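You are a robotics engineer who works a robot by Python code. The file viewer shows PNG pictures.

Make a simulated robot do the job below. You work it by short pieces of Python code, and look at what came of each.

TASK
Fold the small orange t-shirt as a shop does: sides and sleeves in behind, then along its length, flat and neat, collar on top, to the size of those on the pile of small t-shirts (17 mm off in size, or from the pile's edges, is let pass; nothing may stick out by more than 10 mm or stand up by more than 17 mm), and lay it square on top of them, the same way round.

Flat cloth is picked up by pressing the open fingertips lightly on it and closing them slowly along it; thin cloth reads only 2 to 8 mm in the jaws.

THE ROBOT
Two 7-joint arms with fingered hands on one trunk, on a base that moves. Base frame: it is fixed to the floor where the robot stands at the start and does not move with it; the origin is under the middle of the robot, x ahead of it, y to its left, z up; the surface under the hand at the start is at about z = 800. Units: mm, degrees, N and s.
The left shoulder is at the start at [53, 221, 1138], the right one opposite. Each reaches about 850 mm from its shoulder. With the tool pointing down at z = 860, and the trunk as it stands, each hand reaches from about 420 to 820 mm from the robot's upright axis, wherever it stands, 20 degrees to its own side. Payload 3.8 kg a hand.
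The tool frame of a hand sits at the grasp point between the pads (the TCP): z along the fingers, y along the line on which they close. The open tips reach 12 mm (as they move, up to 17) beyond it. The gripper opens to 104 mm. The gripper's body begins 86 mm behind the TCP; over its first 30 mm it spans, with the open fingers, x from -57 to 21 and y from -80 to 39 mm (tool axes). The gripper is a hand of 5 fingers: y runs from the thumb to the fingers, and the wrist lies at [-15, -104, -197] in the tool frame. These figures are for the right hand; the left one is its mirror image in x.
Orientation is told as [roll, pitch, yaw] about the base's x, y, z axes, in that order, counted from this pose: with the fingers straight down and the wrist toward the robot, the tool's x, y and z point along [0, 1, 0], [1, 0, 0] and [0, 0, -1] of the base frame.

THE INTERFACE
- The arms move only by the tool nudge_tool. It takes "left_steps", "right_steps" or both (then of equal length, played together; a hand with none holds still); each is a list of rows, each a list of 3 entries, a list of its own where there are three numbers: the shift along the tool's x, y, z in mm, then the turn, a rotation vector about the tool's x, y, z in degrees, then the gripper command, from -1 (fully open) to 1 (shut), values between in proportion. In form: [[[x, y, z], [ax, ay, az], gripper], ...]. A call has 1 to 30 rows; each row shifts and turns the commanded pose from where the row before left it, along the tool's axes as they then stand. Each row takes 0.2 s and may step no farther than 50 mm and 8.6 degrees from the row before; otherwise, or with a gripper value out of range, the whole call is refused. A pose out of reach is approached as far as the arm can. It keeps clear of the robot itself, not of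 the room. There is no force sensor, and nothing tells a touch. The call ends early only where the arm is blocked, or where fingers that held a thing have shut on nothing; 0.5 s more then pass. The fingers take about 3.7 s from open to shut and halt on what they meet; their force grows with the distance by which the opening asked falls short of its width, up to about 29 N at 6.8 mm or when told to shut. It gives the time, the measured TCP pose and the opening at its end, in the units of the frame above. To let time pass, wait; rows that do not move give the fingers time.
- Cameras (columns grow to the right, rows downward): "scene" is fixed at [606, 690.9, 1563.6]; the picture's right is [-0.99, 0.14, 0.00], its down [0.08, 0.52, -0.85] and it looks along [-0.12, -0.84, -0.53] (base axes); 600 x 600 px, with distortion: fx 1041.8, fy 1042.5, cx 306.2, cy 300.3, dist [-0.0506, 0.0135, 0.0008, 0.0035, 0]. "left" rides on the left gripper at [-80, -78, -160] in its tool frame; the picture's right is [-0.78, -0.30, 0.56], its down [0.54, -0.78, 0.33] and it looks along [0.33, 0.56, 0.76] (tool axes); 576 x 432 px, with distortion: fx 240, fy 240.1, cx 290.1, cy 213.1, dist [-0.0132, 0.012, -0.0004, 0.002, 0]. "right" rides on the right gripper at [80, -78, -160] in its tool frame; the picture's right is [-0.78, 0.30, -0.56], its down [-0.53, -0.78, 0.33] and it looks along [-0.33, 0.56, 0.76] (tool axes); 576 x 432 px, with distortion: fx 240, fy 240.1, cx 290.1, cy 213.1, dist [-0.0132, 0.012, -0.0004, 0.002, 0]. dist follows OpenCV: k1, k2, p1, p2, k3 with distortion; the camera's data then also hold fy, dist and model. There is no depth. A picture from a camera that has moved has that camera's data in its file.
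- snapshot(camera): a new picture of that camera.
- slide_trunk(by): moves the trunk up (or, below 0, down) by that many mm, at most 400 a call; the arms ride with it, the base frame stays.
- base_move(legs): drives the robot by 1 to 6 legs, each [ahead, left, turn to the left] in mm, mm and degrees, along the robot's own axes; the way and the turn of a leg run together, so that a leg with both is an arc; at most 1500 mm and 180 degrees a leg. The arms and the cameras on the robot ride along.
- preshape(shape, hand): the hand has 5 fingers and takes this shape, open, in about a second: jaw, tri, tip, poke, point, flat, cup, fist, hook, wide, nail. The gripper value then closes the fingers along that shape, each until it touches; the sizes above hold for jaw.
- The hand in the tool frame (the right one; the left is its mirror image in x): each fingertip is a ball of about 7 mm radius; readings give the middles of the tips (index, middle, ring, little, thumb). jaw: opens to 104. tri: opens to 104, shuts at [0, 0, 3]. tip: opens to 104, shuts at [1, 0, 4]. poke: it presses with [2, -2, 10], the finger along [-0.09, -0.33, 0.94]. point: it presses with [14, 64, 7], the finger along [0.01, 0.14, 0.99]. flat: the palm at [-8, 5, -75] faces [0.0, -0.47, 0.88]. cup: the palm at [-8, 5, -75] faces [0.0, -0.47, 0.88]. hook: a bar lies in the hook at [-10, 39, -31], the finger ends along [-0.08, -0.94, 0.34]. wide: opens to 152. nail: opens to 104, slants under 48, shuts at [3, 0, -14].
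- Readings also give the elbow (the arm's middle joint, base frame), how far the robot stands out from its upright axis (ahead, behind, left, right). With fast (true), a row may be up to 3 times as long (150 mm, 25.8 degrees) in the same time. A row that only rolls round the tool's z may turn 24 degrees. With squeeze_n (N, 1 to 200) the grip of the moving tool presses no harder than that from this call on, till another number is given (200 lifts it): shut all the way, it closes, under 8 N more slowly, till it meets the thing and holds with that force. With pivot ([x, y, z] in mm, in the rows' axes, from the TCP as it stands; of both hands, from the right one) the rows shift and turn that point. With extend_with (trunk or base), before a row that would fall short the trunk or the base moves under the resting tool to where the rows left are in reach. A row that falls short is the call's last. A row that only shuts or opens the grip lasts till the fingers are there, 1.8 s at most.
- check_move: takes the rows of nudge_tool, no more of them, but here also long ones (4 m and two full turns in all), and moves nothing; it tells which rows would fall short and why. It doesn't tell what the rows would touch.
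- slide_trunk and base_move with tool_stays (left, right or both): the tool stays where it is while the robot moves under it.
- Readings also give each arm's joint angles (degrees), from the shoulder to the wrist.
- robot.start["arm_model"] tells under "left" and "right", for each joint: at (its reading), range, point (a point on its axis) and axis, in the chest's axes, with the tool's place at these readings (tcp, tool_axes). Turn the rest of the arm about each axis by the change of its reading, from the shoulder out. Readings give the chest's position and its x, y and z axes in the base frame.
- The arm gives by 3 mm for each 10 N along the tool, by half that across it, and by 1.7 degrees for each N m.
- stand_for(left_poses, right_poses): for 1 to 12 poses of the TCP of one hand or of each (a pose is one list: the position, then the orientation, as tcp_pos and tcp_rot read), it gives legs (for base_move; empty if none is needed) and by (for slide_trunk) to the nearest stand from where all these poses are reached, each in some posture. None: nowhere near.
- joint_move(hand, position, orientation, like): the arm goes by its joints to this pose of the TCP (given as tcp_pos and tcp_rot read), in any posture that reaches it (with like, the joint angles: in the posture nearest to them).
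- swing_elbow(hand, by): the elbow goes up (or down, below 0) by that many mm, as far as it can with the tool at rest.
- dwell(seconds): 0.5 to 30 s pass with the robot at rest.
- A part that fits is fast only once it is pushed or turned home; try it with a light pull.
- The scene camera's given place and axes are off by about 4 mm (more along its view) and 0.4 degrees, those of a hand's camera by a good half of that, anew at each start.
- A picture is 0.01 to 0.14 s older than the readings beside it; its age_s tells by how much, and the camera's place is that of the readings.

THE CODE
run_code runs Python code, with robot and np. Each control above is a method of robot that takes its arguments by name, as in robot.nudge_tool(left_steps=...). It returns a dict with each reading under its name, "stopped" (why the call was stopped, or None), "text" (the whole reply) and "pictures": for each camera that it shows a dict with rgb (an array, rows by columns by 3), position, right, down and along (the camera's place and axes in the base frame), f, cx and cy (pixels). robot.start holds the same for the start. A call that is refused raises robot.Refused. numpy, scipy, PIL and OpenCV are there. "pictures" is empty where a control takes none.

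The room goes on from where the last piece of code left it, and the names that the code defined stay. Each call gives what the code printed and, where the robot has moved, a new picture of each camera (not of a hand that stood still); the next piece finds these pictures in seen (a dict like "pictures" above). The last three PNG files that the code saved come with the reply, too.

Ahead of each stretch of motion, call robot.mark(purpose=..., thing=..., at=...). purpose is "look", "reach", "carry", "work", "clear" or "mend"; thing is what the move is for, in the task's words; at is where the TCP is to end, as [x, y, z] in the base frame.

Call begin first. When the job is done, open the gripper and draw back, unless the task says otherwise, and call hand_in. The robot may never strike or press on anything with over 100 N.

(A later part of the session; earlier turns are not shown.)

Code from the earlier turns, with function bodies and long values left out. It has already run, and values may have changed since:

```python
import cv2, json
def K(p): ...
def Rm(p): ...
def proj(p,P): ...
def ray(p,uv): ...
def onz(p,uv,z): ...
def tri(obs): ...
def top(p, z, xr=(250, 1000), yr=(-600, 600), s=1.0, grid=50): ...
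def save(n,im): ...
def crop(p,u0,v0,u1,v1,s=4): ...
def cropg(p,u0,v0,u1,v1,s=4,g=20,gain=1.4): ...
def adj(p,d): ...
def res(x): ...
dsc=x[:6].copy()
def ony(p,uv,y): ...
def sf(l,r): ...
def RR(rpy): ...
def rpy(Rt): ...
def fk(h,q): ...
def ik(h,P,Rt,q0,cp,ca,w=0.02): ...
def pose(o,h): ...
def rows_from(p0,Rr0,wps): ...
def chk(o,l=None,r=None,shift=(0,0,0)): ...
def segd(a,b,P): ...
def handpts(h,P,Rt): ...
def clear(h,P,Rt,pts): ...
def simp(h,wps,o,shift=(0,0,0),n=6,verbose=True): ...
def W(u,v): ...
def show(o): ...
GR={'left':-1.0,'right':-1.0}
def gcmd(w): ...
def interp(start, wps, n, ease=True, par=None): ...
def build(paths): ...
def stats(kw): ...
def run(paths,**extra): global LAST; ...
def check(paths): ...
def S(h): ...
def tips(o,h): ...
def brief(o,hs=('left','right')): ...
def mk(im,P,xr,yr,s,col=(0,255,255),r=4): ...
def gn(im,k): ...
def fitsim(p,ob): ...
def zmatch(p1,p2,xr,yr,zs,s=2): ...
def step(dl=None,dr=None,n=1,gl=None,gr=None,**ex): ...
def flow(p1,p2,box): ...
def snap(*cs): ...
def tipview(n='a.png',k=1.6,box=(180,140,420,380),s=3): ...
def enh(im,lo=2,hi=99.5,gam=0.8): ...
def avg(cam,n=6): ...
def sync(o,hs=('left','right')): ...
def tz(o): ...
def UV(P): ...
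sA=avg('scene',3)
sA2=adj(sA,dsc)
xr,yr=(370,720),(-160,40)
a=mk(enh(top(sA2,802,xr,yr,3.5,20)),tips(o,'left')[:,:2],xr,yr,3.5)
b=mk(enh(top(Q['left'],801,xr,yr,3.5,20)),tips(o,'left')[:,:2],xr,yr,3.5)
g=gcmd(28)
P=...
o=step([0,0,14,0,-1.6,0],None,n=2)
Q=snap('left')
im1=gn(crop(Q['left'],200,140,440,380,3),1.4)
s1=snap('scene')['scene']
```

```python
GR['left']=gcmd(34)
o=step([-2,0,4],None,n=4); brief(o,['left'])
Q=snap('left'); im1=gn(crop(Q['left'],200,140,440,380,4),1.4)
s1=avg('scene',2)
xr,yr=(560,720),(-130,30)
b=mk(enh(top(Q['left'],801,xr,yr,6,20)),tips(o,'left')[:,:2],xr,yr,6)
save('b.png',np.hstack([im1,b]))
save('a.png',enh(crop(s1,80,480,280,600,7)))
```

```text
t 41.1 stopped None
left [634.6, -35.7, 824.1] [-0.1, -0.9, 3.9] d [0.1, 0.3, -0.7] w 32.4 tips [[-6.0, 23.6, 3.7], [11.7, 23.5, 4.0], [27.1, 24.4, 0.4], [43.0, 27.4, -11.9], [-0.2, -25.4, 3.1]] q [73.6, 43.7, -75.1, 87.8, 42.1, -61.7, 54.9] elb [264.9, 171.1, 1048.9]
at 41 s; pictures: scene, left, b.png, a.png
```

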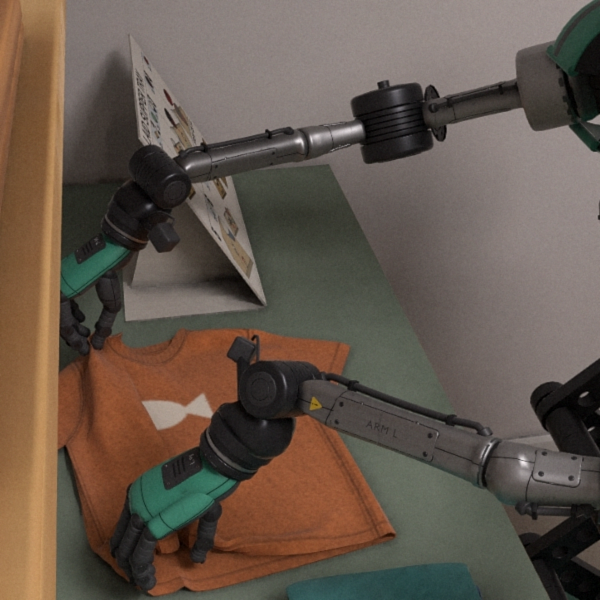

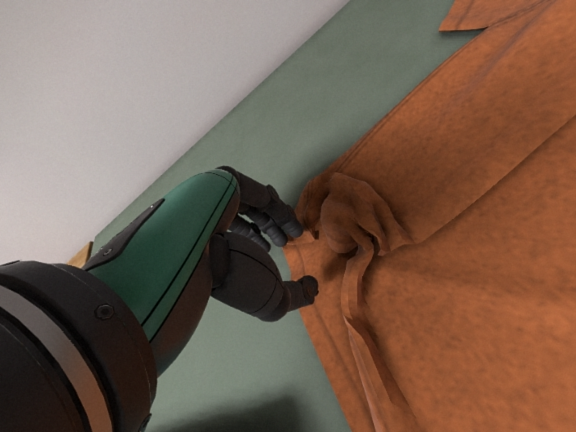

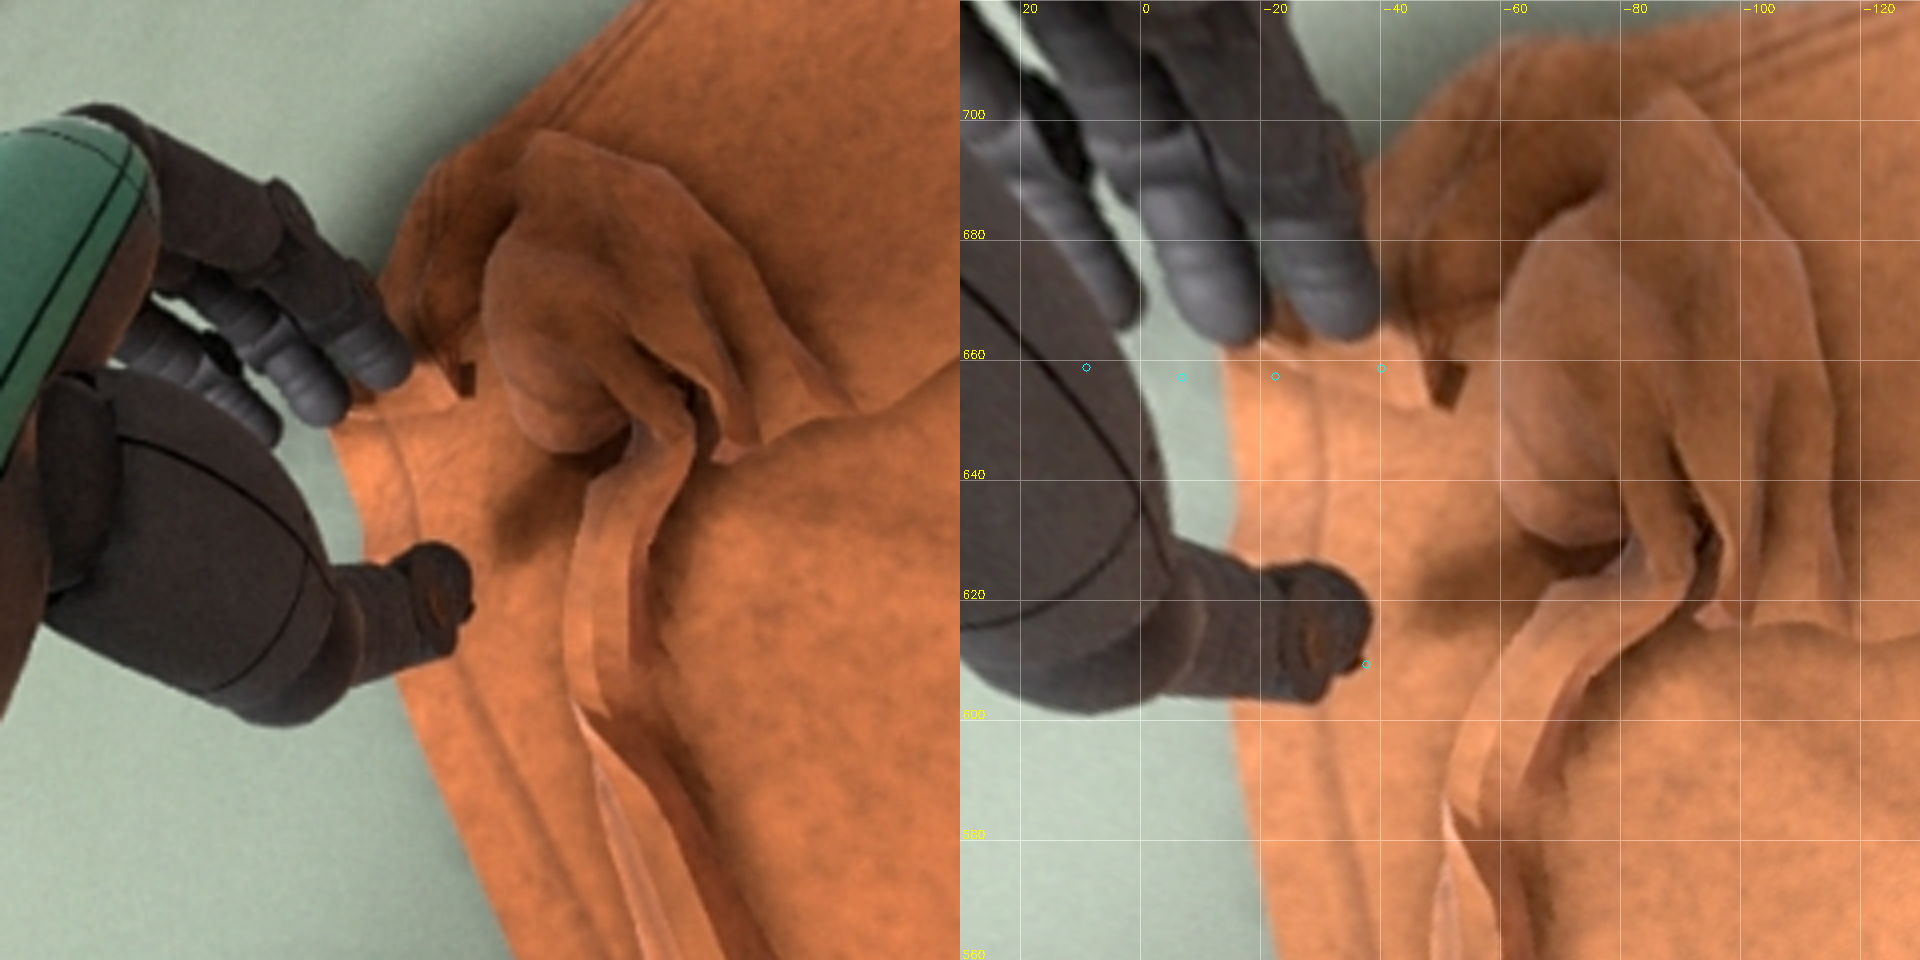

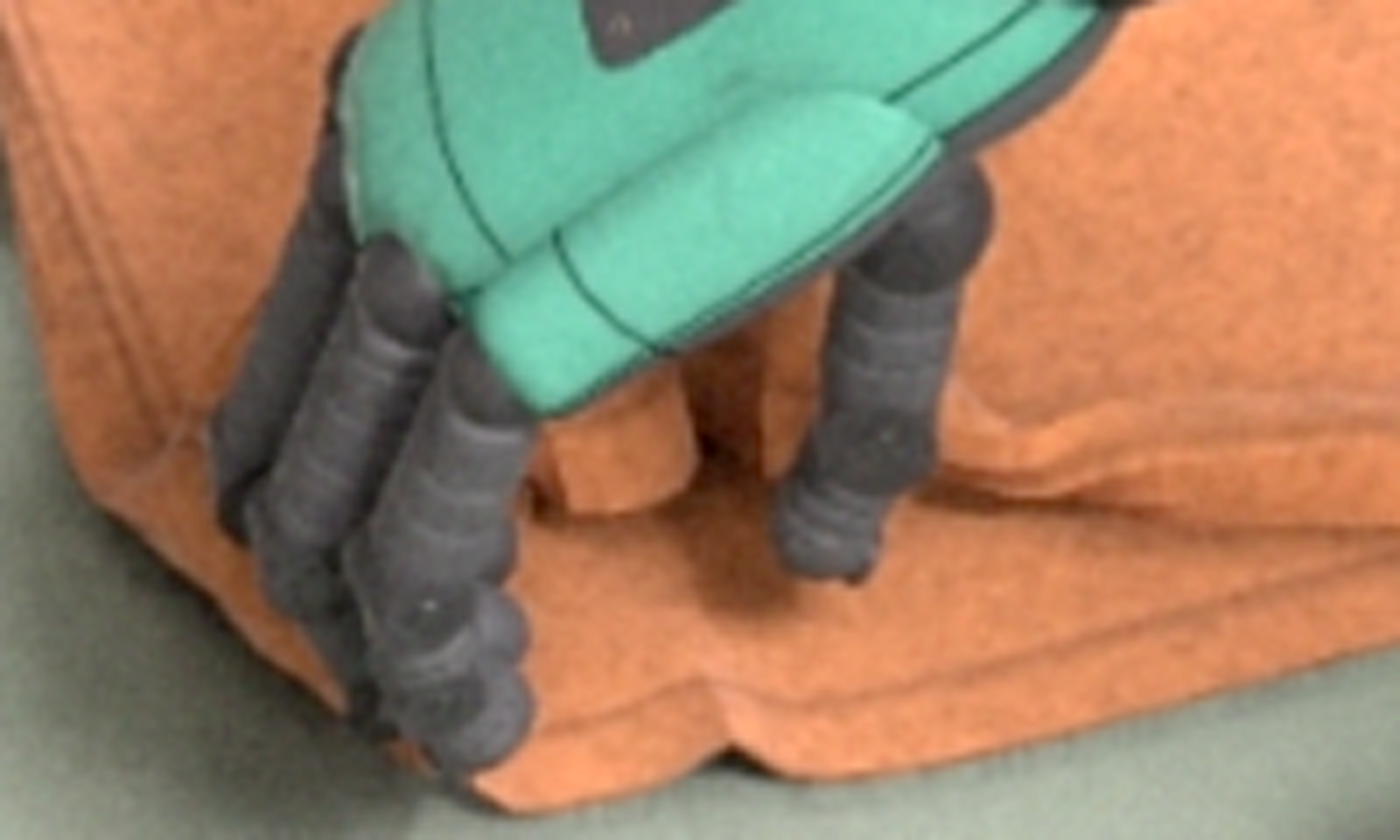

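```python
robot.mark(purpose='mend',thing='small orange t-shirt',at=[632,-33,808])
g=gcmd(40)
P={'left':interp(S('left'),[[619,-34,817,0,-1.2,5,g],[618.5,-34,808,0,-1.2,5,g]],4,par=[0,2,4])}
P['left'][:,6]=g
o=run(P); brief(o,['left']); tz(o)
Q=snap('left'); im1=gn(crop(Q['left'],200,140,440,380,3),1.4)
o=step([12,1,-0.3],None,n=6,gl=gcmd(16)); brief(o,['left']); tz(o)
Q=snap('left'); save('b.png',np.hstack([im1,gn(crop(Q['left'],200,140,440,380,3),1.4)]))
save('a.png',enh(crop(snap('scene')['scene'],80,480,280,600,7)))
```

```text
t 42.3 stopped None
left [618.4, -34.0, 809.1] [-0.1, -1.0, 5.0] d [-0.1, 0.0, 1.1] w 38.1 tips [[-6.1, 26.8, 4.2], [10.5, 26.9, 4.4], [28.3, 26.5, 0.9], [42.6, 28.3, -12.3], [-0.8, -27.1, 2.5]] q [72.4, 45.7, -77.1, 91.1, 39.8, -61.2, 59.2] elb [257.1, 179.0, 1047.1]
left tip centres z [805.4 805.2 808.6 821.8 806.1]
right tip centres z [845.2 844.3 848.9 860.2 848. ]
t 44.0 stopped None
left [630.0, -32.9, 807.4] [-0.1, -1.0, 5.0] d [-0.5, 0.1, -0.3] w 20.3 tips [[-5.9, 14.1, 3.0], [11.8, 17.8, 3.0], [28.3, 13.7, 0.5], [43.2, 16.2, -12.0], [-0.5, -9.7, 1.1]] q [72.7, 44.1, -76.9, 87.9, 40.4, -60.4, 57.6] elb [262.0, 172.1, 1046.0]
left tip centres z [804.7 804.7 807.1 819.6 806.1]
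right tip centres z [845.  844.1 848.7 860.  847.8]
at 44 s; pictures: scene, left, b.png, a.png
```

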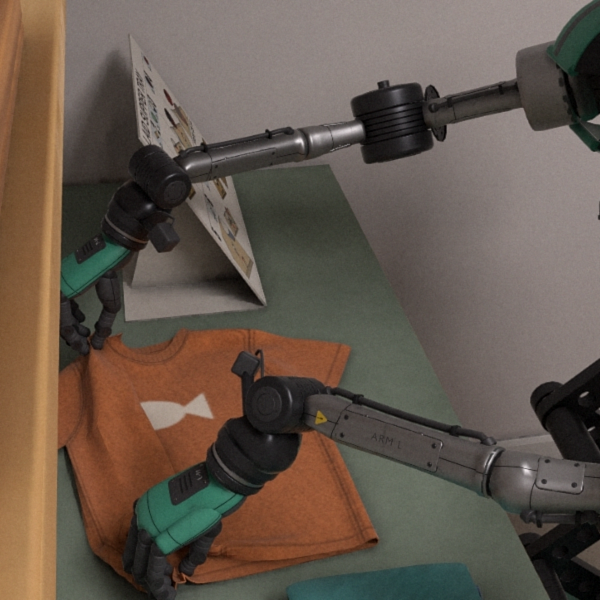

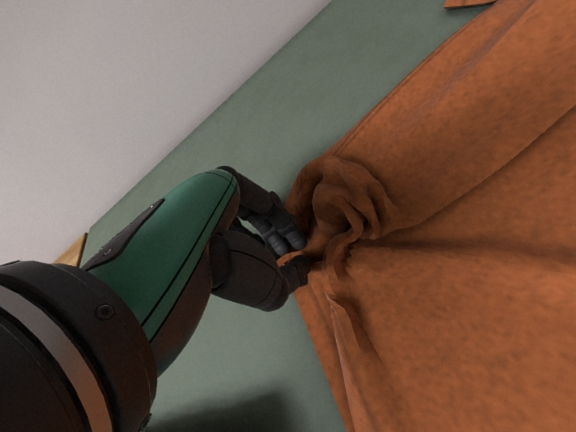

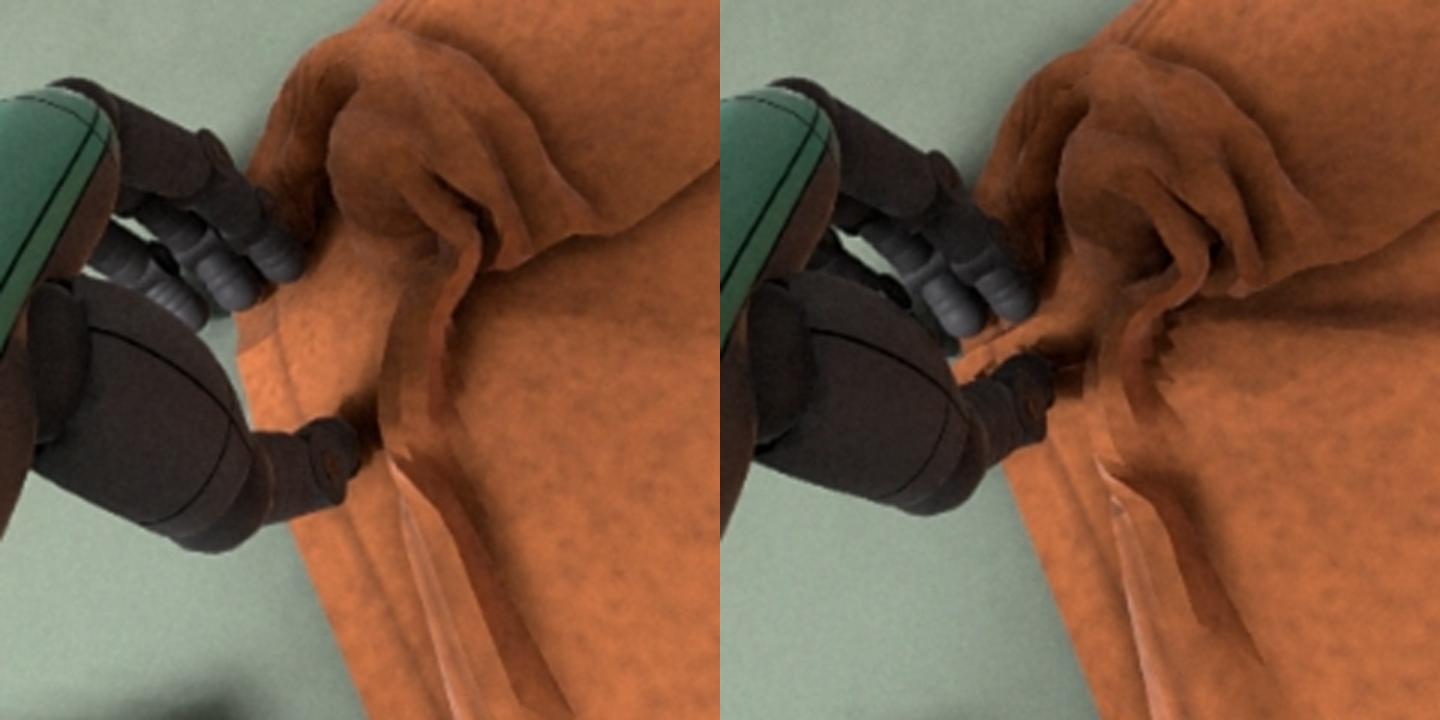

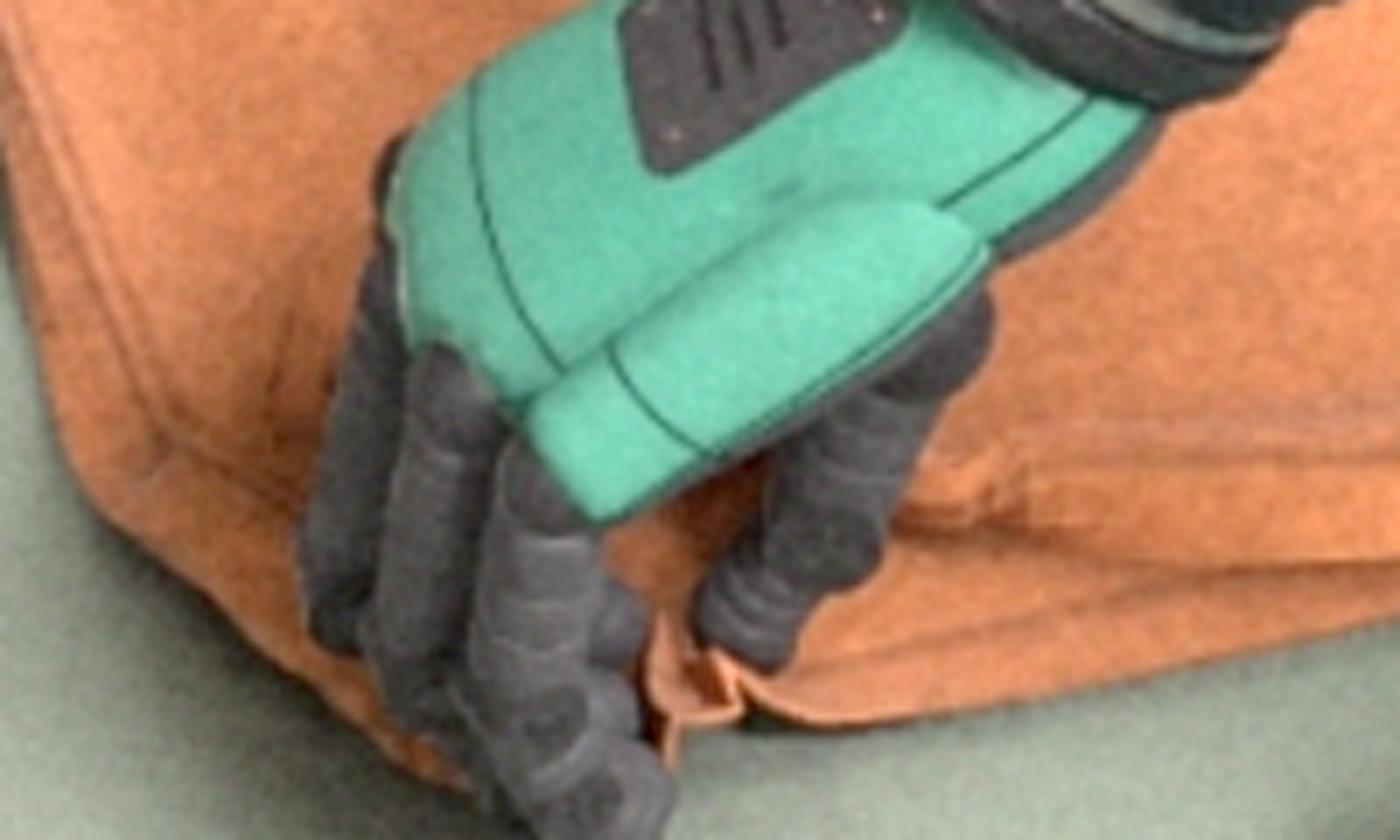

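```python
robot.mark(purpose='work',thing='small orange t-shirt',at=[631,-33,830])
o=step([0.5,0,-1.7,0,-0.5,0],None,n=1)
GR['left']=1.0
o=step([0,0,0],None,n=5,squeeze_n=10); brief(o,['left']); tz(o)
Q=snap('left'); im1=gn(crop(Q['left'],200,140,440,380,3),1.4); s1=snap('scene')['scene']
o=step([0,0,24],None,n=4,squeeze_n=14); brief(o,['left'])
Q=snap('left'); save('b.png',np.hstack([im1,gn(crop(Q['left'],200,140,440,380,3),1.4)]))
save('a.png',np.hstack([enh(crop(s1,110,500,230,600,6)),enh(crop(snap('scene')['scene'],110,500,230,600,6))]))
```

```text
t 46.6 stopped None
left [631.2, -33.3, 807.5] [-0.2, -1.6, 4.9] d [0.2, -0.3, 1.5] w 7.7 tips [[-5.7, 8.8, 2.9], [11.0, 11.0, 3.2], [27.7, 6.8, 0.1], [42.2, 8.6, -12.9], [-1.0, -5.6, 1.2]] q [72.5, 44.2, -76.8, 88.0, 39.8, -59.9, 58.0] elb [262.0, 172.9, 1044.9]
left tip centres z [804.9 804.6 807.5 820.5 806.1]
right tip centres z [844.7 843.8 848.4 859.7 847.5]
t 47.9 stopped None
left [630.8, -33.1, 829.5] [-0.2, -1.5, 4.9] d [-0.2, -0.1, -0.5] w 4.7 tips [[-6.2, 7.0, 2.8], [11.9, 8.0, 2.3], [28.1, 4.3, -0.4], [41.4, 5.3, -12.4], [0.2, -0.1, -0.9]] q [74.0, 45.0, -75.5, 89.8, 41.5, -62.4, 56.9] elb [261.8, 176.0, 1052.1]
at 48 s; pictures: scene, left, b.png, a.png
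```

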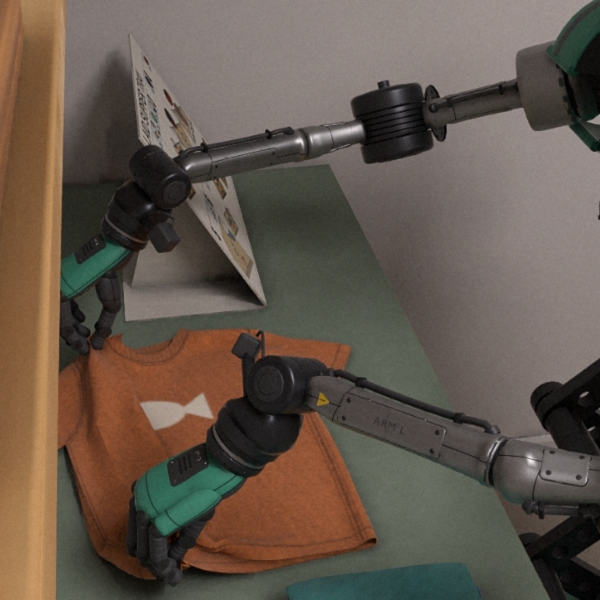

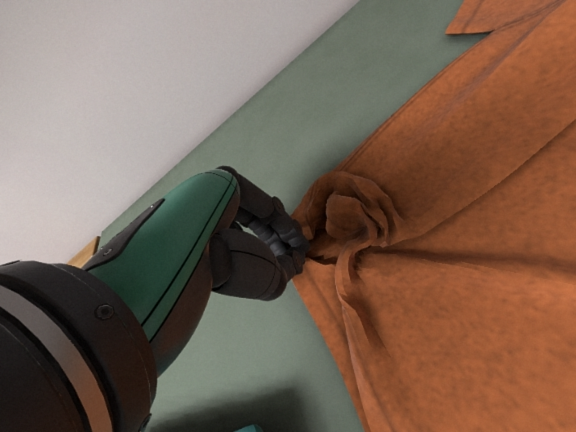

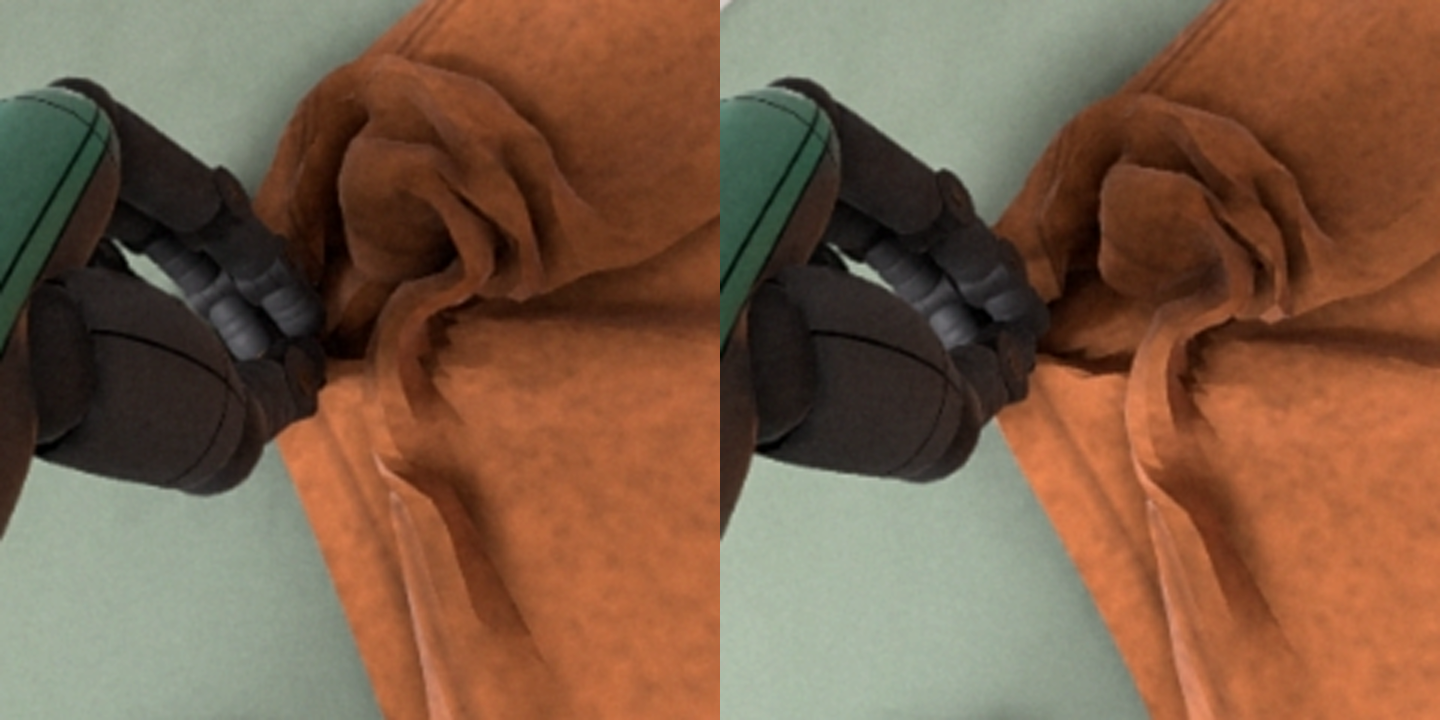

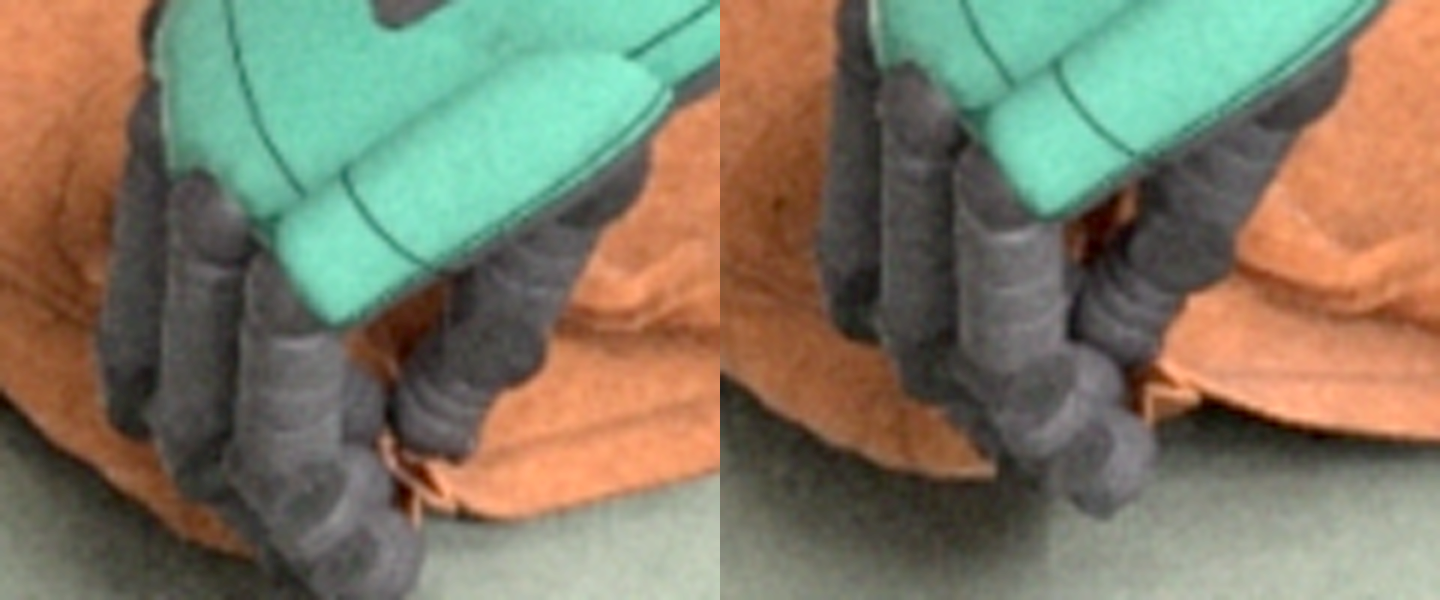

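```python
robot.mark(purpose='work',thing='small orange t-shirt',at=[722,-388,905])
P={'left':interp(S('left'),[[655,-22,905,0,-6,8,1]],8),'right':interp(S('right'),[[722,-388,905,0,-5,9,1]],8)}
print(np.linalg.norm(P['left'][-1,:3]-P['right'][-1,:3]))
o=run(P); brief(o)
Q=tipview('b.png')
```

```text
372.0819802140383
t 50.1 stopped None
left [655.0, -22.1, 903.8] [0.3, -5.9, 8.0] d [0.0, -0.1, -1.2] w 4.6 tips [[-6.2, 7.0, 2.8], [11.9, 8.0, 2.3], [28.1, 4.3, -0.4], [41.4, 5.3, -12.4], [0.2, -0.1, -0.9]] q [80.3, 45.1, -73.3, 90.3, 42.2, -67.6, 56.9] elb [269.9, 177.2, 1077.1]
right [722.9, -387.9, 904.8] [0.0, -4.7, 9.1] d [0.9, 0.1, -0.2] w 5.7 tips [[5.5, 10.9, 3.8], [-11.1, 8.6, 4.7], [-28.1, 4.7, 0.0], [-42.9, 7.9, -11.4], [1.6, -4.4, 1.3]] q [77.5, 27.2, -60.1, 64.5, 48.3, -60.1, 24.4] elb [311.2, -562.8, 1056.1]
at 50 s; pictures: scene, right, left, b.png
```

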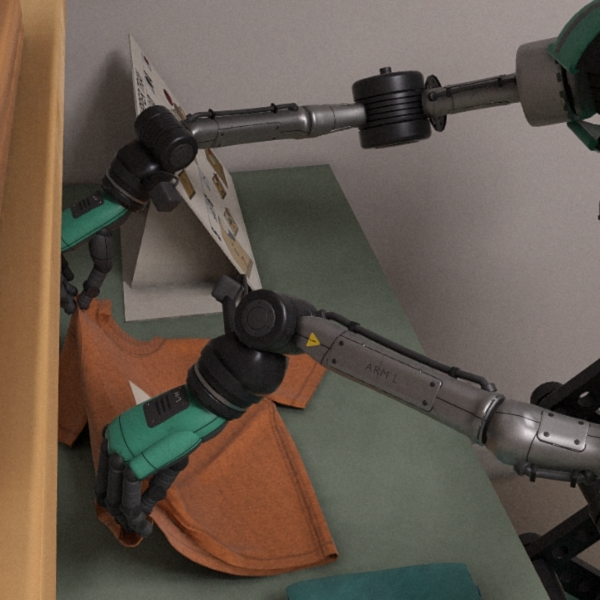

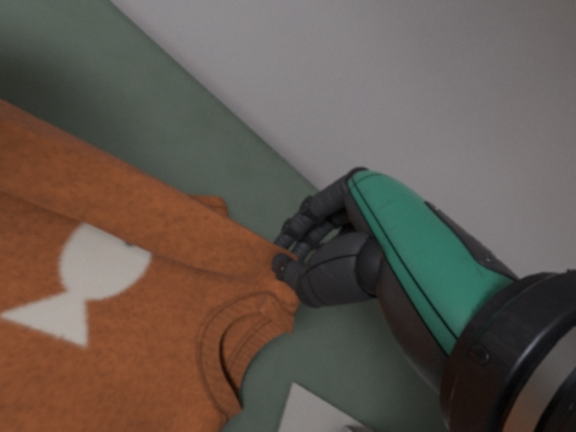

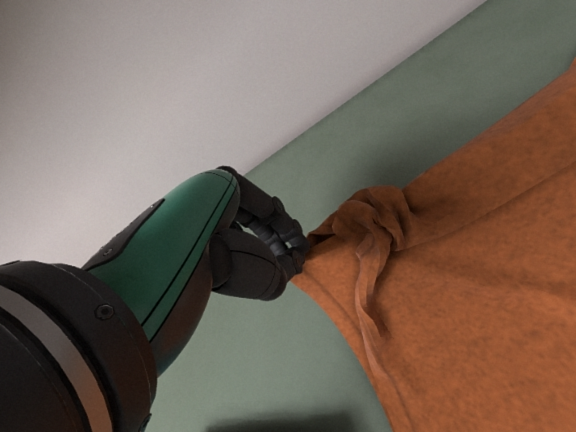

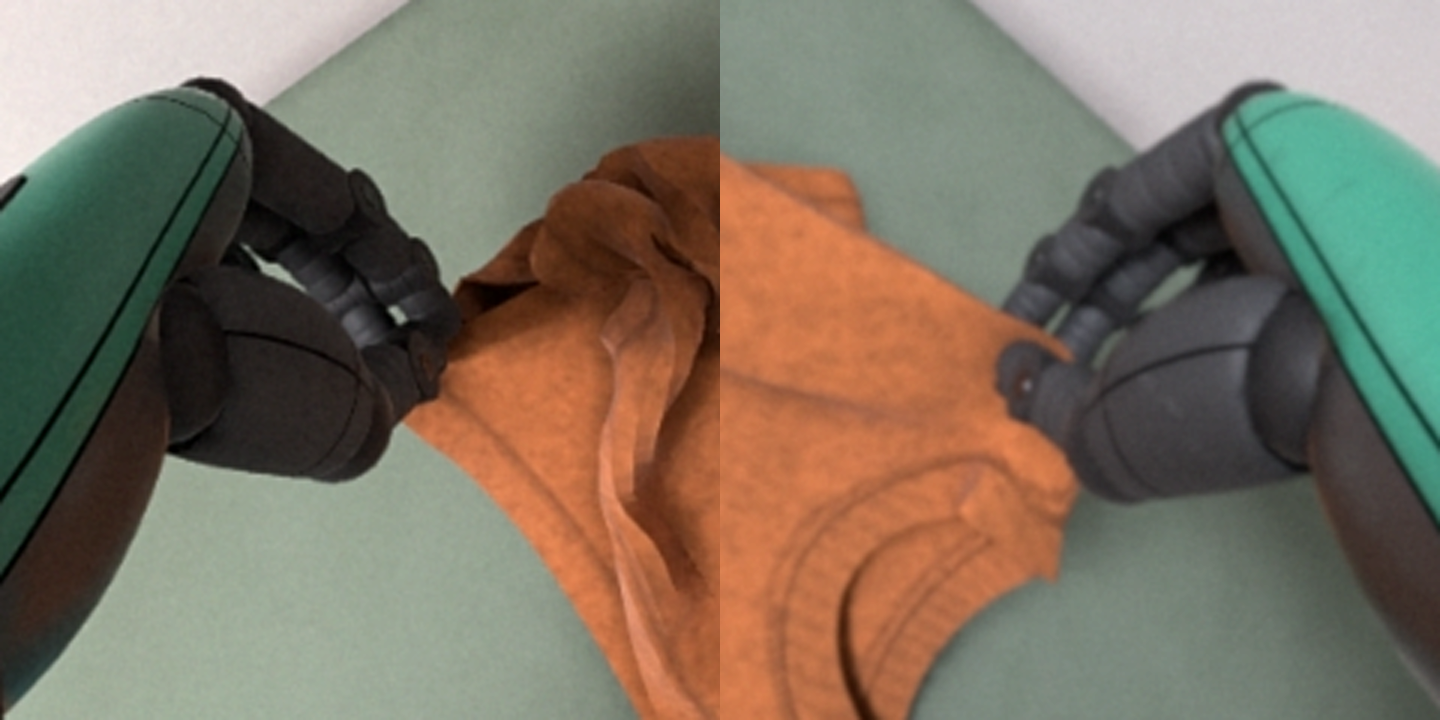

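```python
robot.mark(purpose='work',thing='small orange t-shirt',at=[775,-412,1180])
P={'left':interp(S('left'),[[720,-26,1030,0,-20,4,1],[775,-38,1180,0,-38,0,1]],16,par=[0,1,2.1]),'right':interp(S('right'),[[748,-398,1030,0,-20,4,1],[775,-412,1180,0,-38,0,1]],16,par=[0,1,2.1])}
print(np.round(np.linalg.norm(P['left'][:,:3]-P['right'][:,:3],axis=1)))
t=robot.check_move(**build(P))['text']; print(t.split('\n')[0])
if 'short' not in t:
    o=run(P); brief(o)
```

```text
[372. 372. 372. 372. 372. 372. 373. 373. 374. 374. 374. 374. 374. 374.
 374. 374.]
every row is in reach
t 53.3 stopped stopped in row 14 (left hand): the held thing left the tool; the commanded pose is now the measured one
left [763.0, -34.3, 1140.8] [-0.1, -33.1, 1.1] d [-12.0, 3.7, -39.2] w 0.0 tips [[-5.7, 6.4, 5.4], [11.3, 4.1, 3.9], [28.1, 4.3, -0.4], [42.6, 5.6, -12.1], [0.8, -2.1, 2.2]] q [95.7, 36.5, -66.5, 75.7, 36.7, -55.1, 45.2] elb [304.0, 141.0, 1138.9]
right [769.0, -408.9, 1141.2] [0.0, -33.1, 1.0] d [-6.0, 3.1, -38.8] w 5.7 tips [[5.5, 10.9, 3.8], [-11.2, 9.9, 4.3], [-28.1, 4.7, 0.0], [-42.9, 7.9, -11.4], [1.6, -4.4, 1.3]] q [89.8, 30.8, -55.7, 73.4, 32.4, -57.0, 38.4] elb [316.1, -581.1, 1115.1]
at 53 s; pictures: scene, right, left
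```

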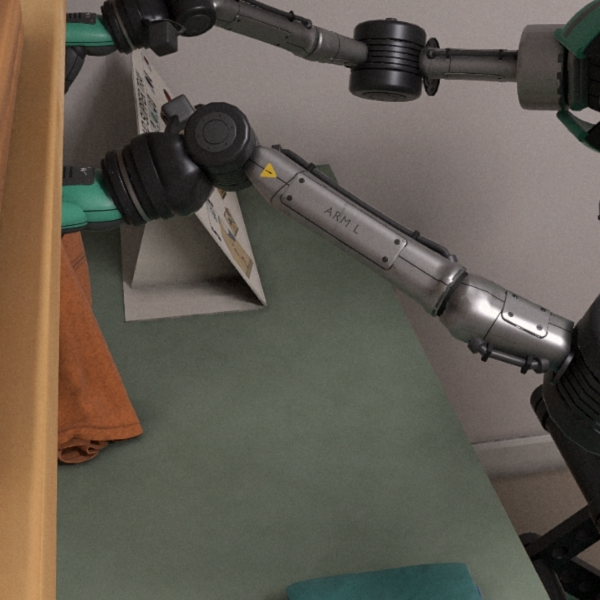

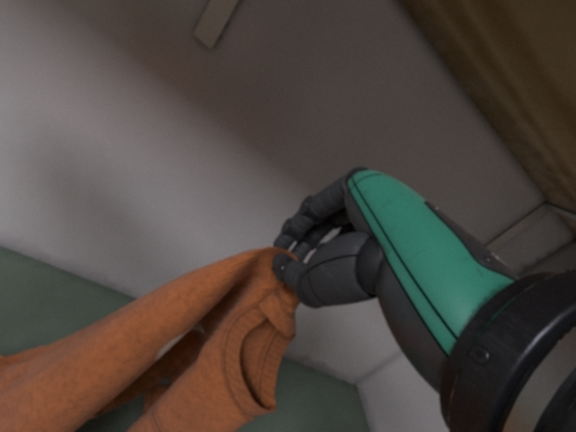

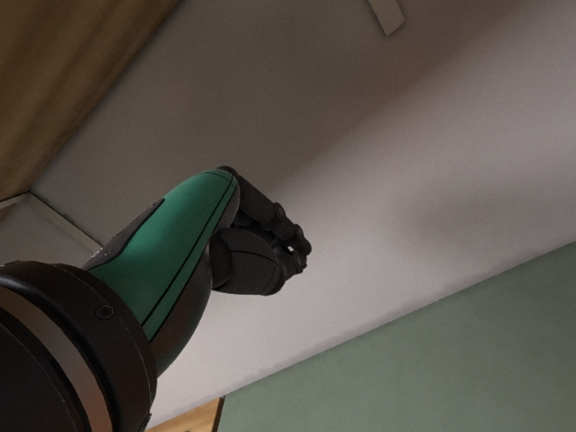

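```python
sync(o); GR['left']=1.0
robot.mark(purpose='mend',thing='small orange t-shirt',at=[680,-130,930])
g=gcmd(60)
P={'left':interp(S('left'),[[715,-70,1030,0,-22,-8,0.3],[680,-130,930,0,-10,-20,g]],10)}
P['left'][:,6]=g
o=run(P,squeeze_n=7); brief(o)
Q=snap('left','right'); s1=avg('scene',2)
save('a.png',enh(crop(s1,50,220,200,480,5)))
save('b.png',gn(crop(Q['left'],260,0,576,330,4),1.4))
```

```text
t 56.2 stopped None
left [680.0, -129.7, 929.9] [-0.1, -9.8, -20.1] d [0.0, 0.3, -0.1] w 59.7 tips [[-4.9, 37.2, 4.1], [10.9, 37.7, 3.9], [26.7, 36.9, 0.8], [41.2, 39.5, -12.1], [-0.2, -37.7, 3.3]] q [82.6, 35.4, -72.1, 81.7, 54.8, -53.8, 29.3] elb [300.2, 136.1, 1078.0]
right [768.9, -408.6, 1140.7] [0.0, -33.1, 1.0] d [-0.1, 0.3, -0.5] w 5.7 tips [[5.5, 10.9, 3.8], [-11.2, 9.9, 4.3], [-28.1, 4.7, 0.0], [-42.9, 7.9, -11.4], [1.6, -4.4, 1.3]] q [89.7, 30.9, -55.7, 73.4, 32.4, -57.0, 38.4] elb [315.0, -581.2, 1114.9]
at 56 s; pictures: scene, left, a.png, b.png
```

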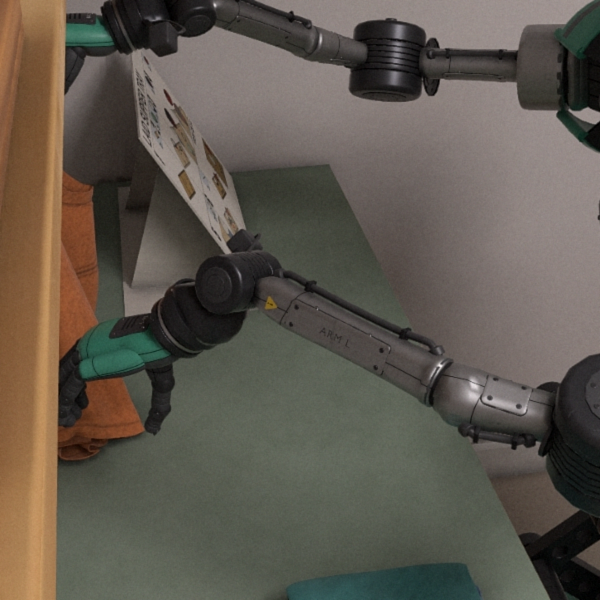

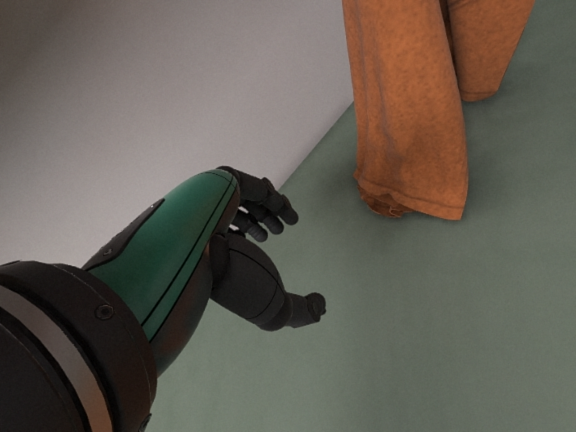

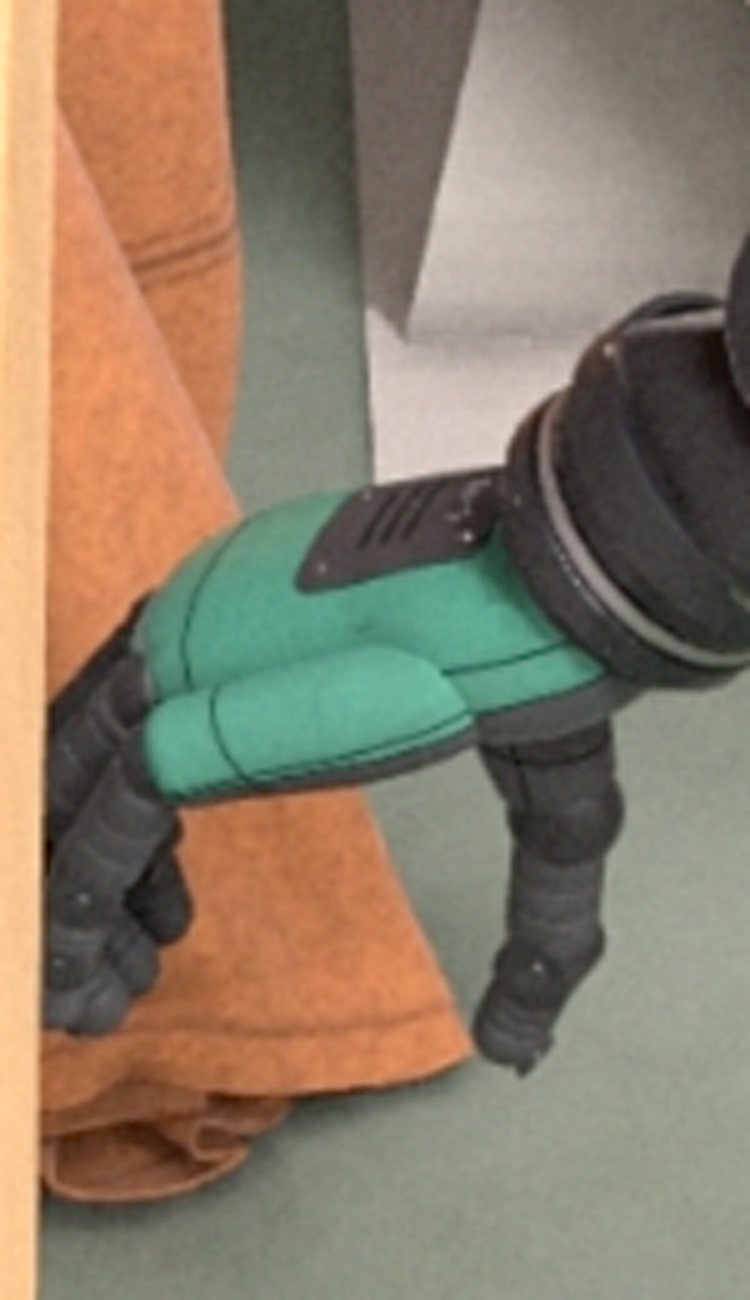

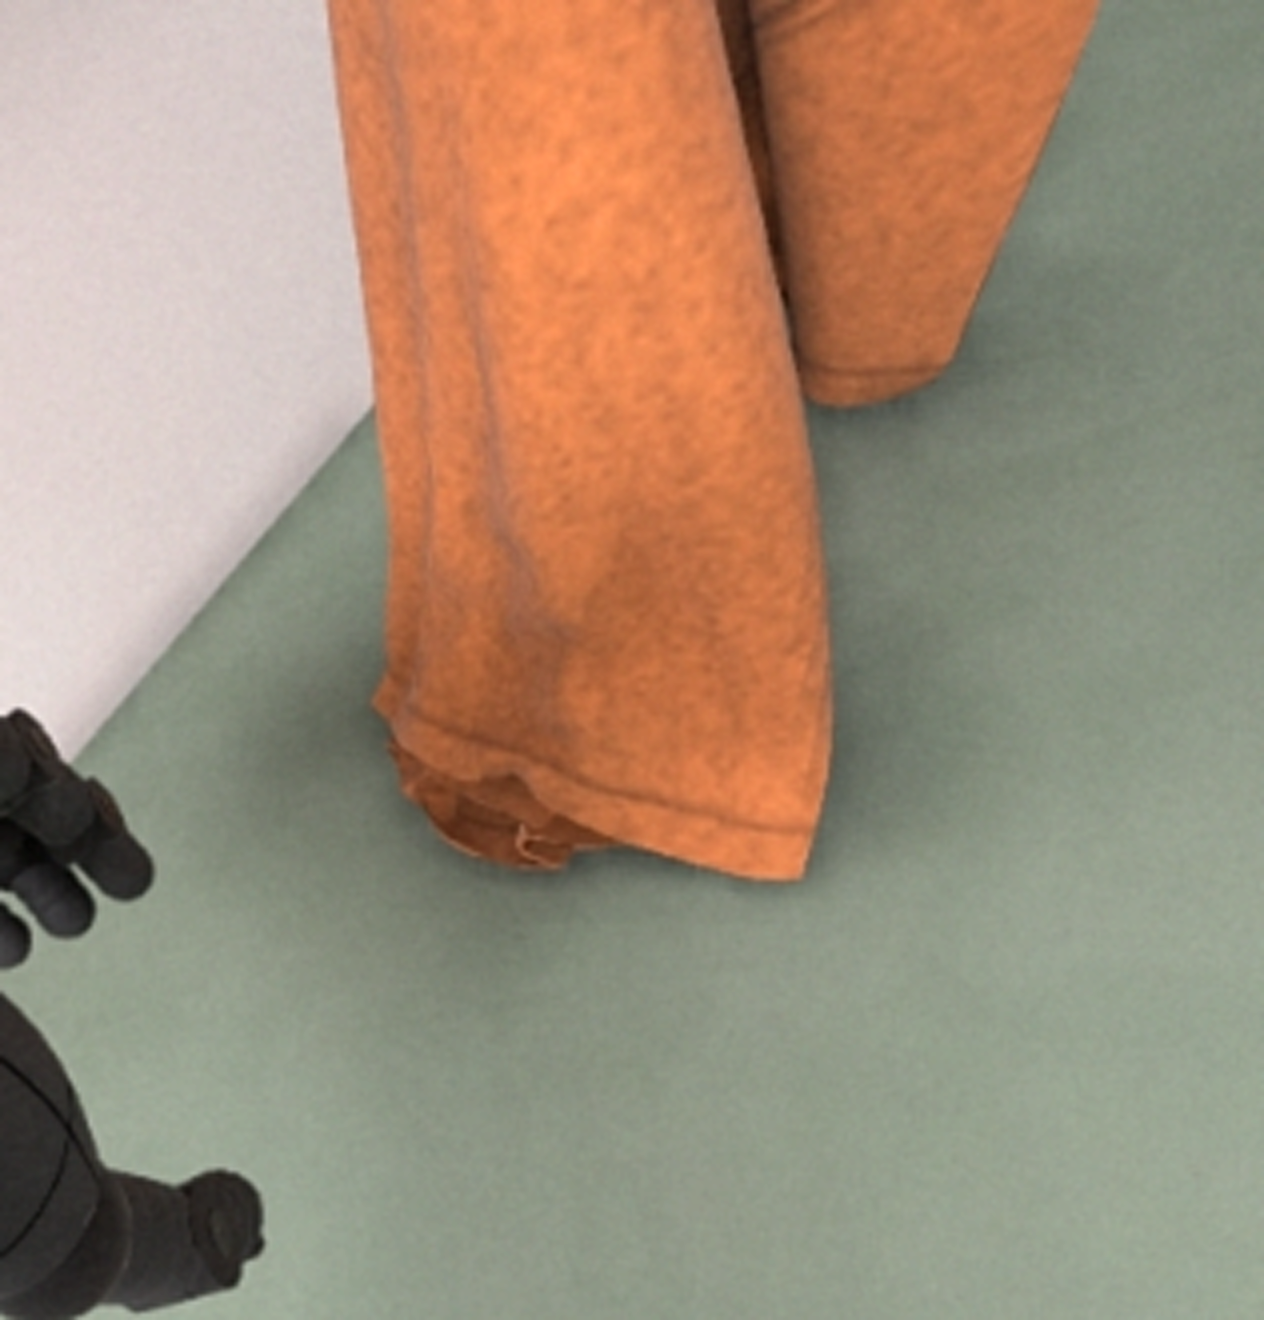

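```python
l=Q['left']; s1a=adj(s1,dsc)
print('near tip',tri([(l,(461,219.5)),(s1a,(144,431))]))
print('M',tri([(l,(390,208)),(s1a,(88.5,446.5))]))
for z in(802,815,830): print(z,np.round(onz(l,[(353.5,175),(360,186),(390,194),(385,216),(365,202),(480,100)],z)[:,:2]).tolist())
l2=avg('left',3)
save('b.png',enh(crop(l2,335,140,435,235,12)))
```

```text
near tip (array([ 657.23870717, -261.01489413,  804.40023517]), [array([0.4, 0.5]), array([-0.5, -0.2])])
M (array([ 719.14945556, -230.12219407,  815.29422982]), [array([0.7, 1.2]), array([-1.2, -0.9])])
802 [[815.0, -248.0], [791.0, -239.0], [744.0, -250.0], [727.0, -222.0], [765.0, -223.0], [741.0, -407.0]]
815 [[803.0, -244.0], [780.0, -235.0], [735.0, -246.0], [719.0, -220.0], [755.0, -221.0], [732.0, -395.0]]
830 [[789.0, -240.0], [767.0, -232.0], [724.0, -241.0], [709.0, -217.0], [743.0, -218.0], [722.0, -382.0]]
at 56 s; pictures: b.png
```

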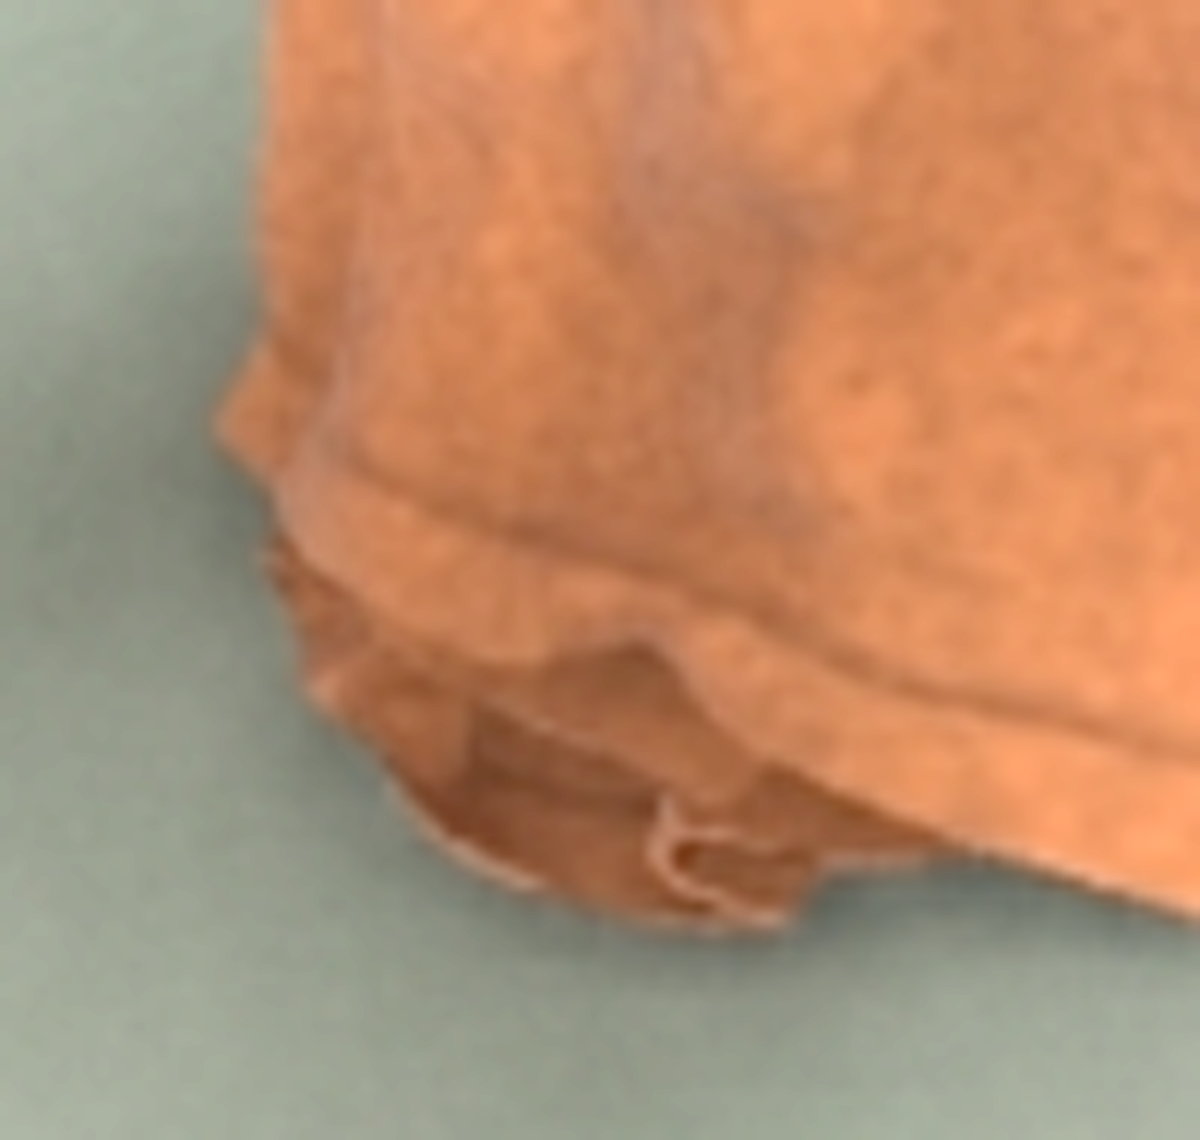

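```python
def onx(p,uv,x):
    d=ray(p,uv); t=(x-p['position'][0])/d[:,0]; return p['position']+d*t[:,None]
r=Q['right']
save('a.png',gn(cv2.resize(r['rgb'],None,fx=2,fy=2),2.0))
print(np.round(ray(r,[(397,0),(470,108),(545,205),(576,232),(205,45),(355,385)]),2))
print(np.round(onx(r,[(397,0),(470,108),(545,205),(205,45),(355,385)],955)))
print(r['position'])
```

```text
[[ 0.91 -0.13  0.4 ]
 [ 0.8  -0.5   0.34]
 [ 0.59 -0.77  0.24]
 [ 0.52 -0.83  0.23]
 [ 0.96  0.27 -0.05]
 [ 0.43 -0.73 -0.53]]
[[ 955. -380. 1384.]
 [ 955. -544. 1375.]
 [ 955. -776. 1373.]
 [ 955. -237. 1215.]
 [ 955. -905.  815.]]
[ 614.9 -330.8 1232.5]
at 56 s; pictures: a.png
```

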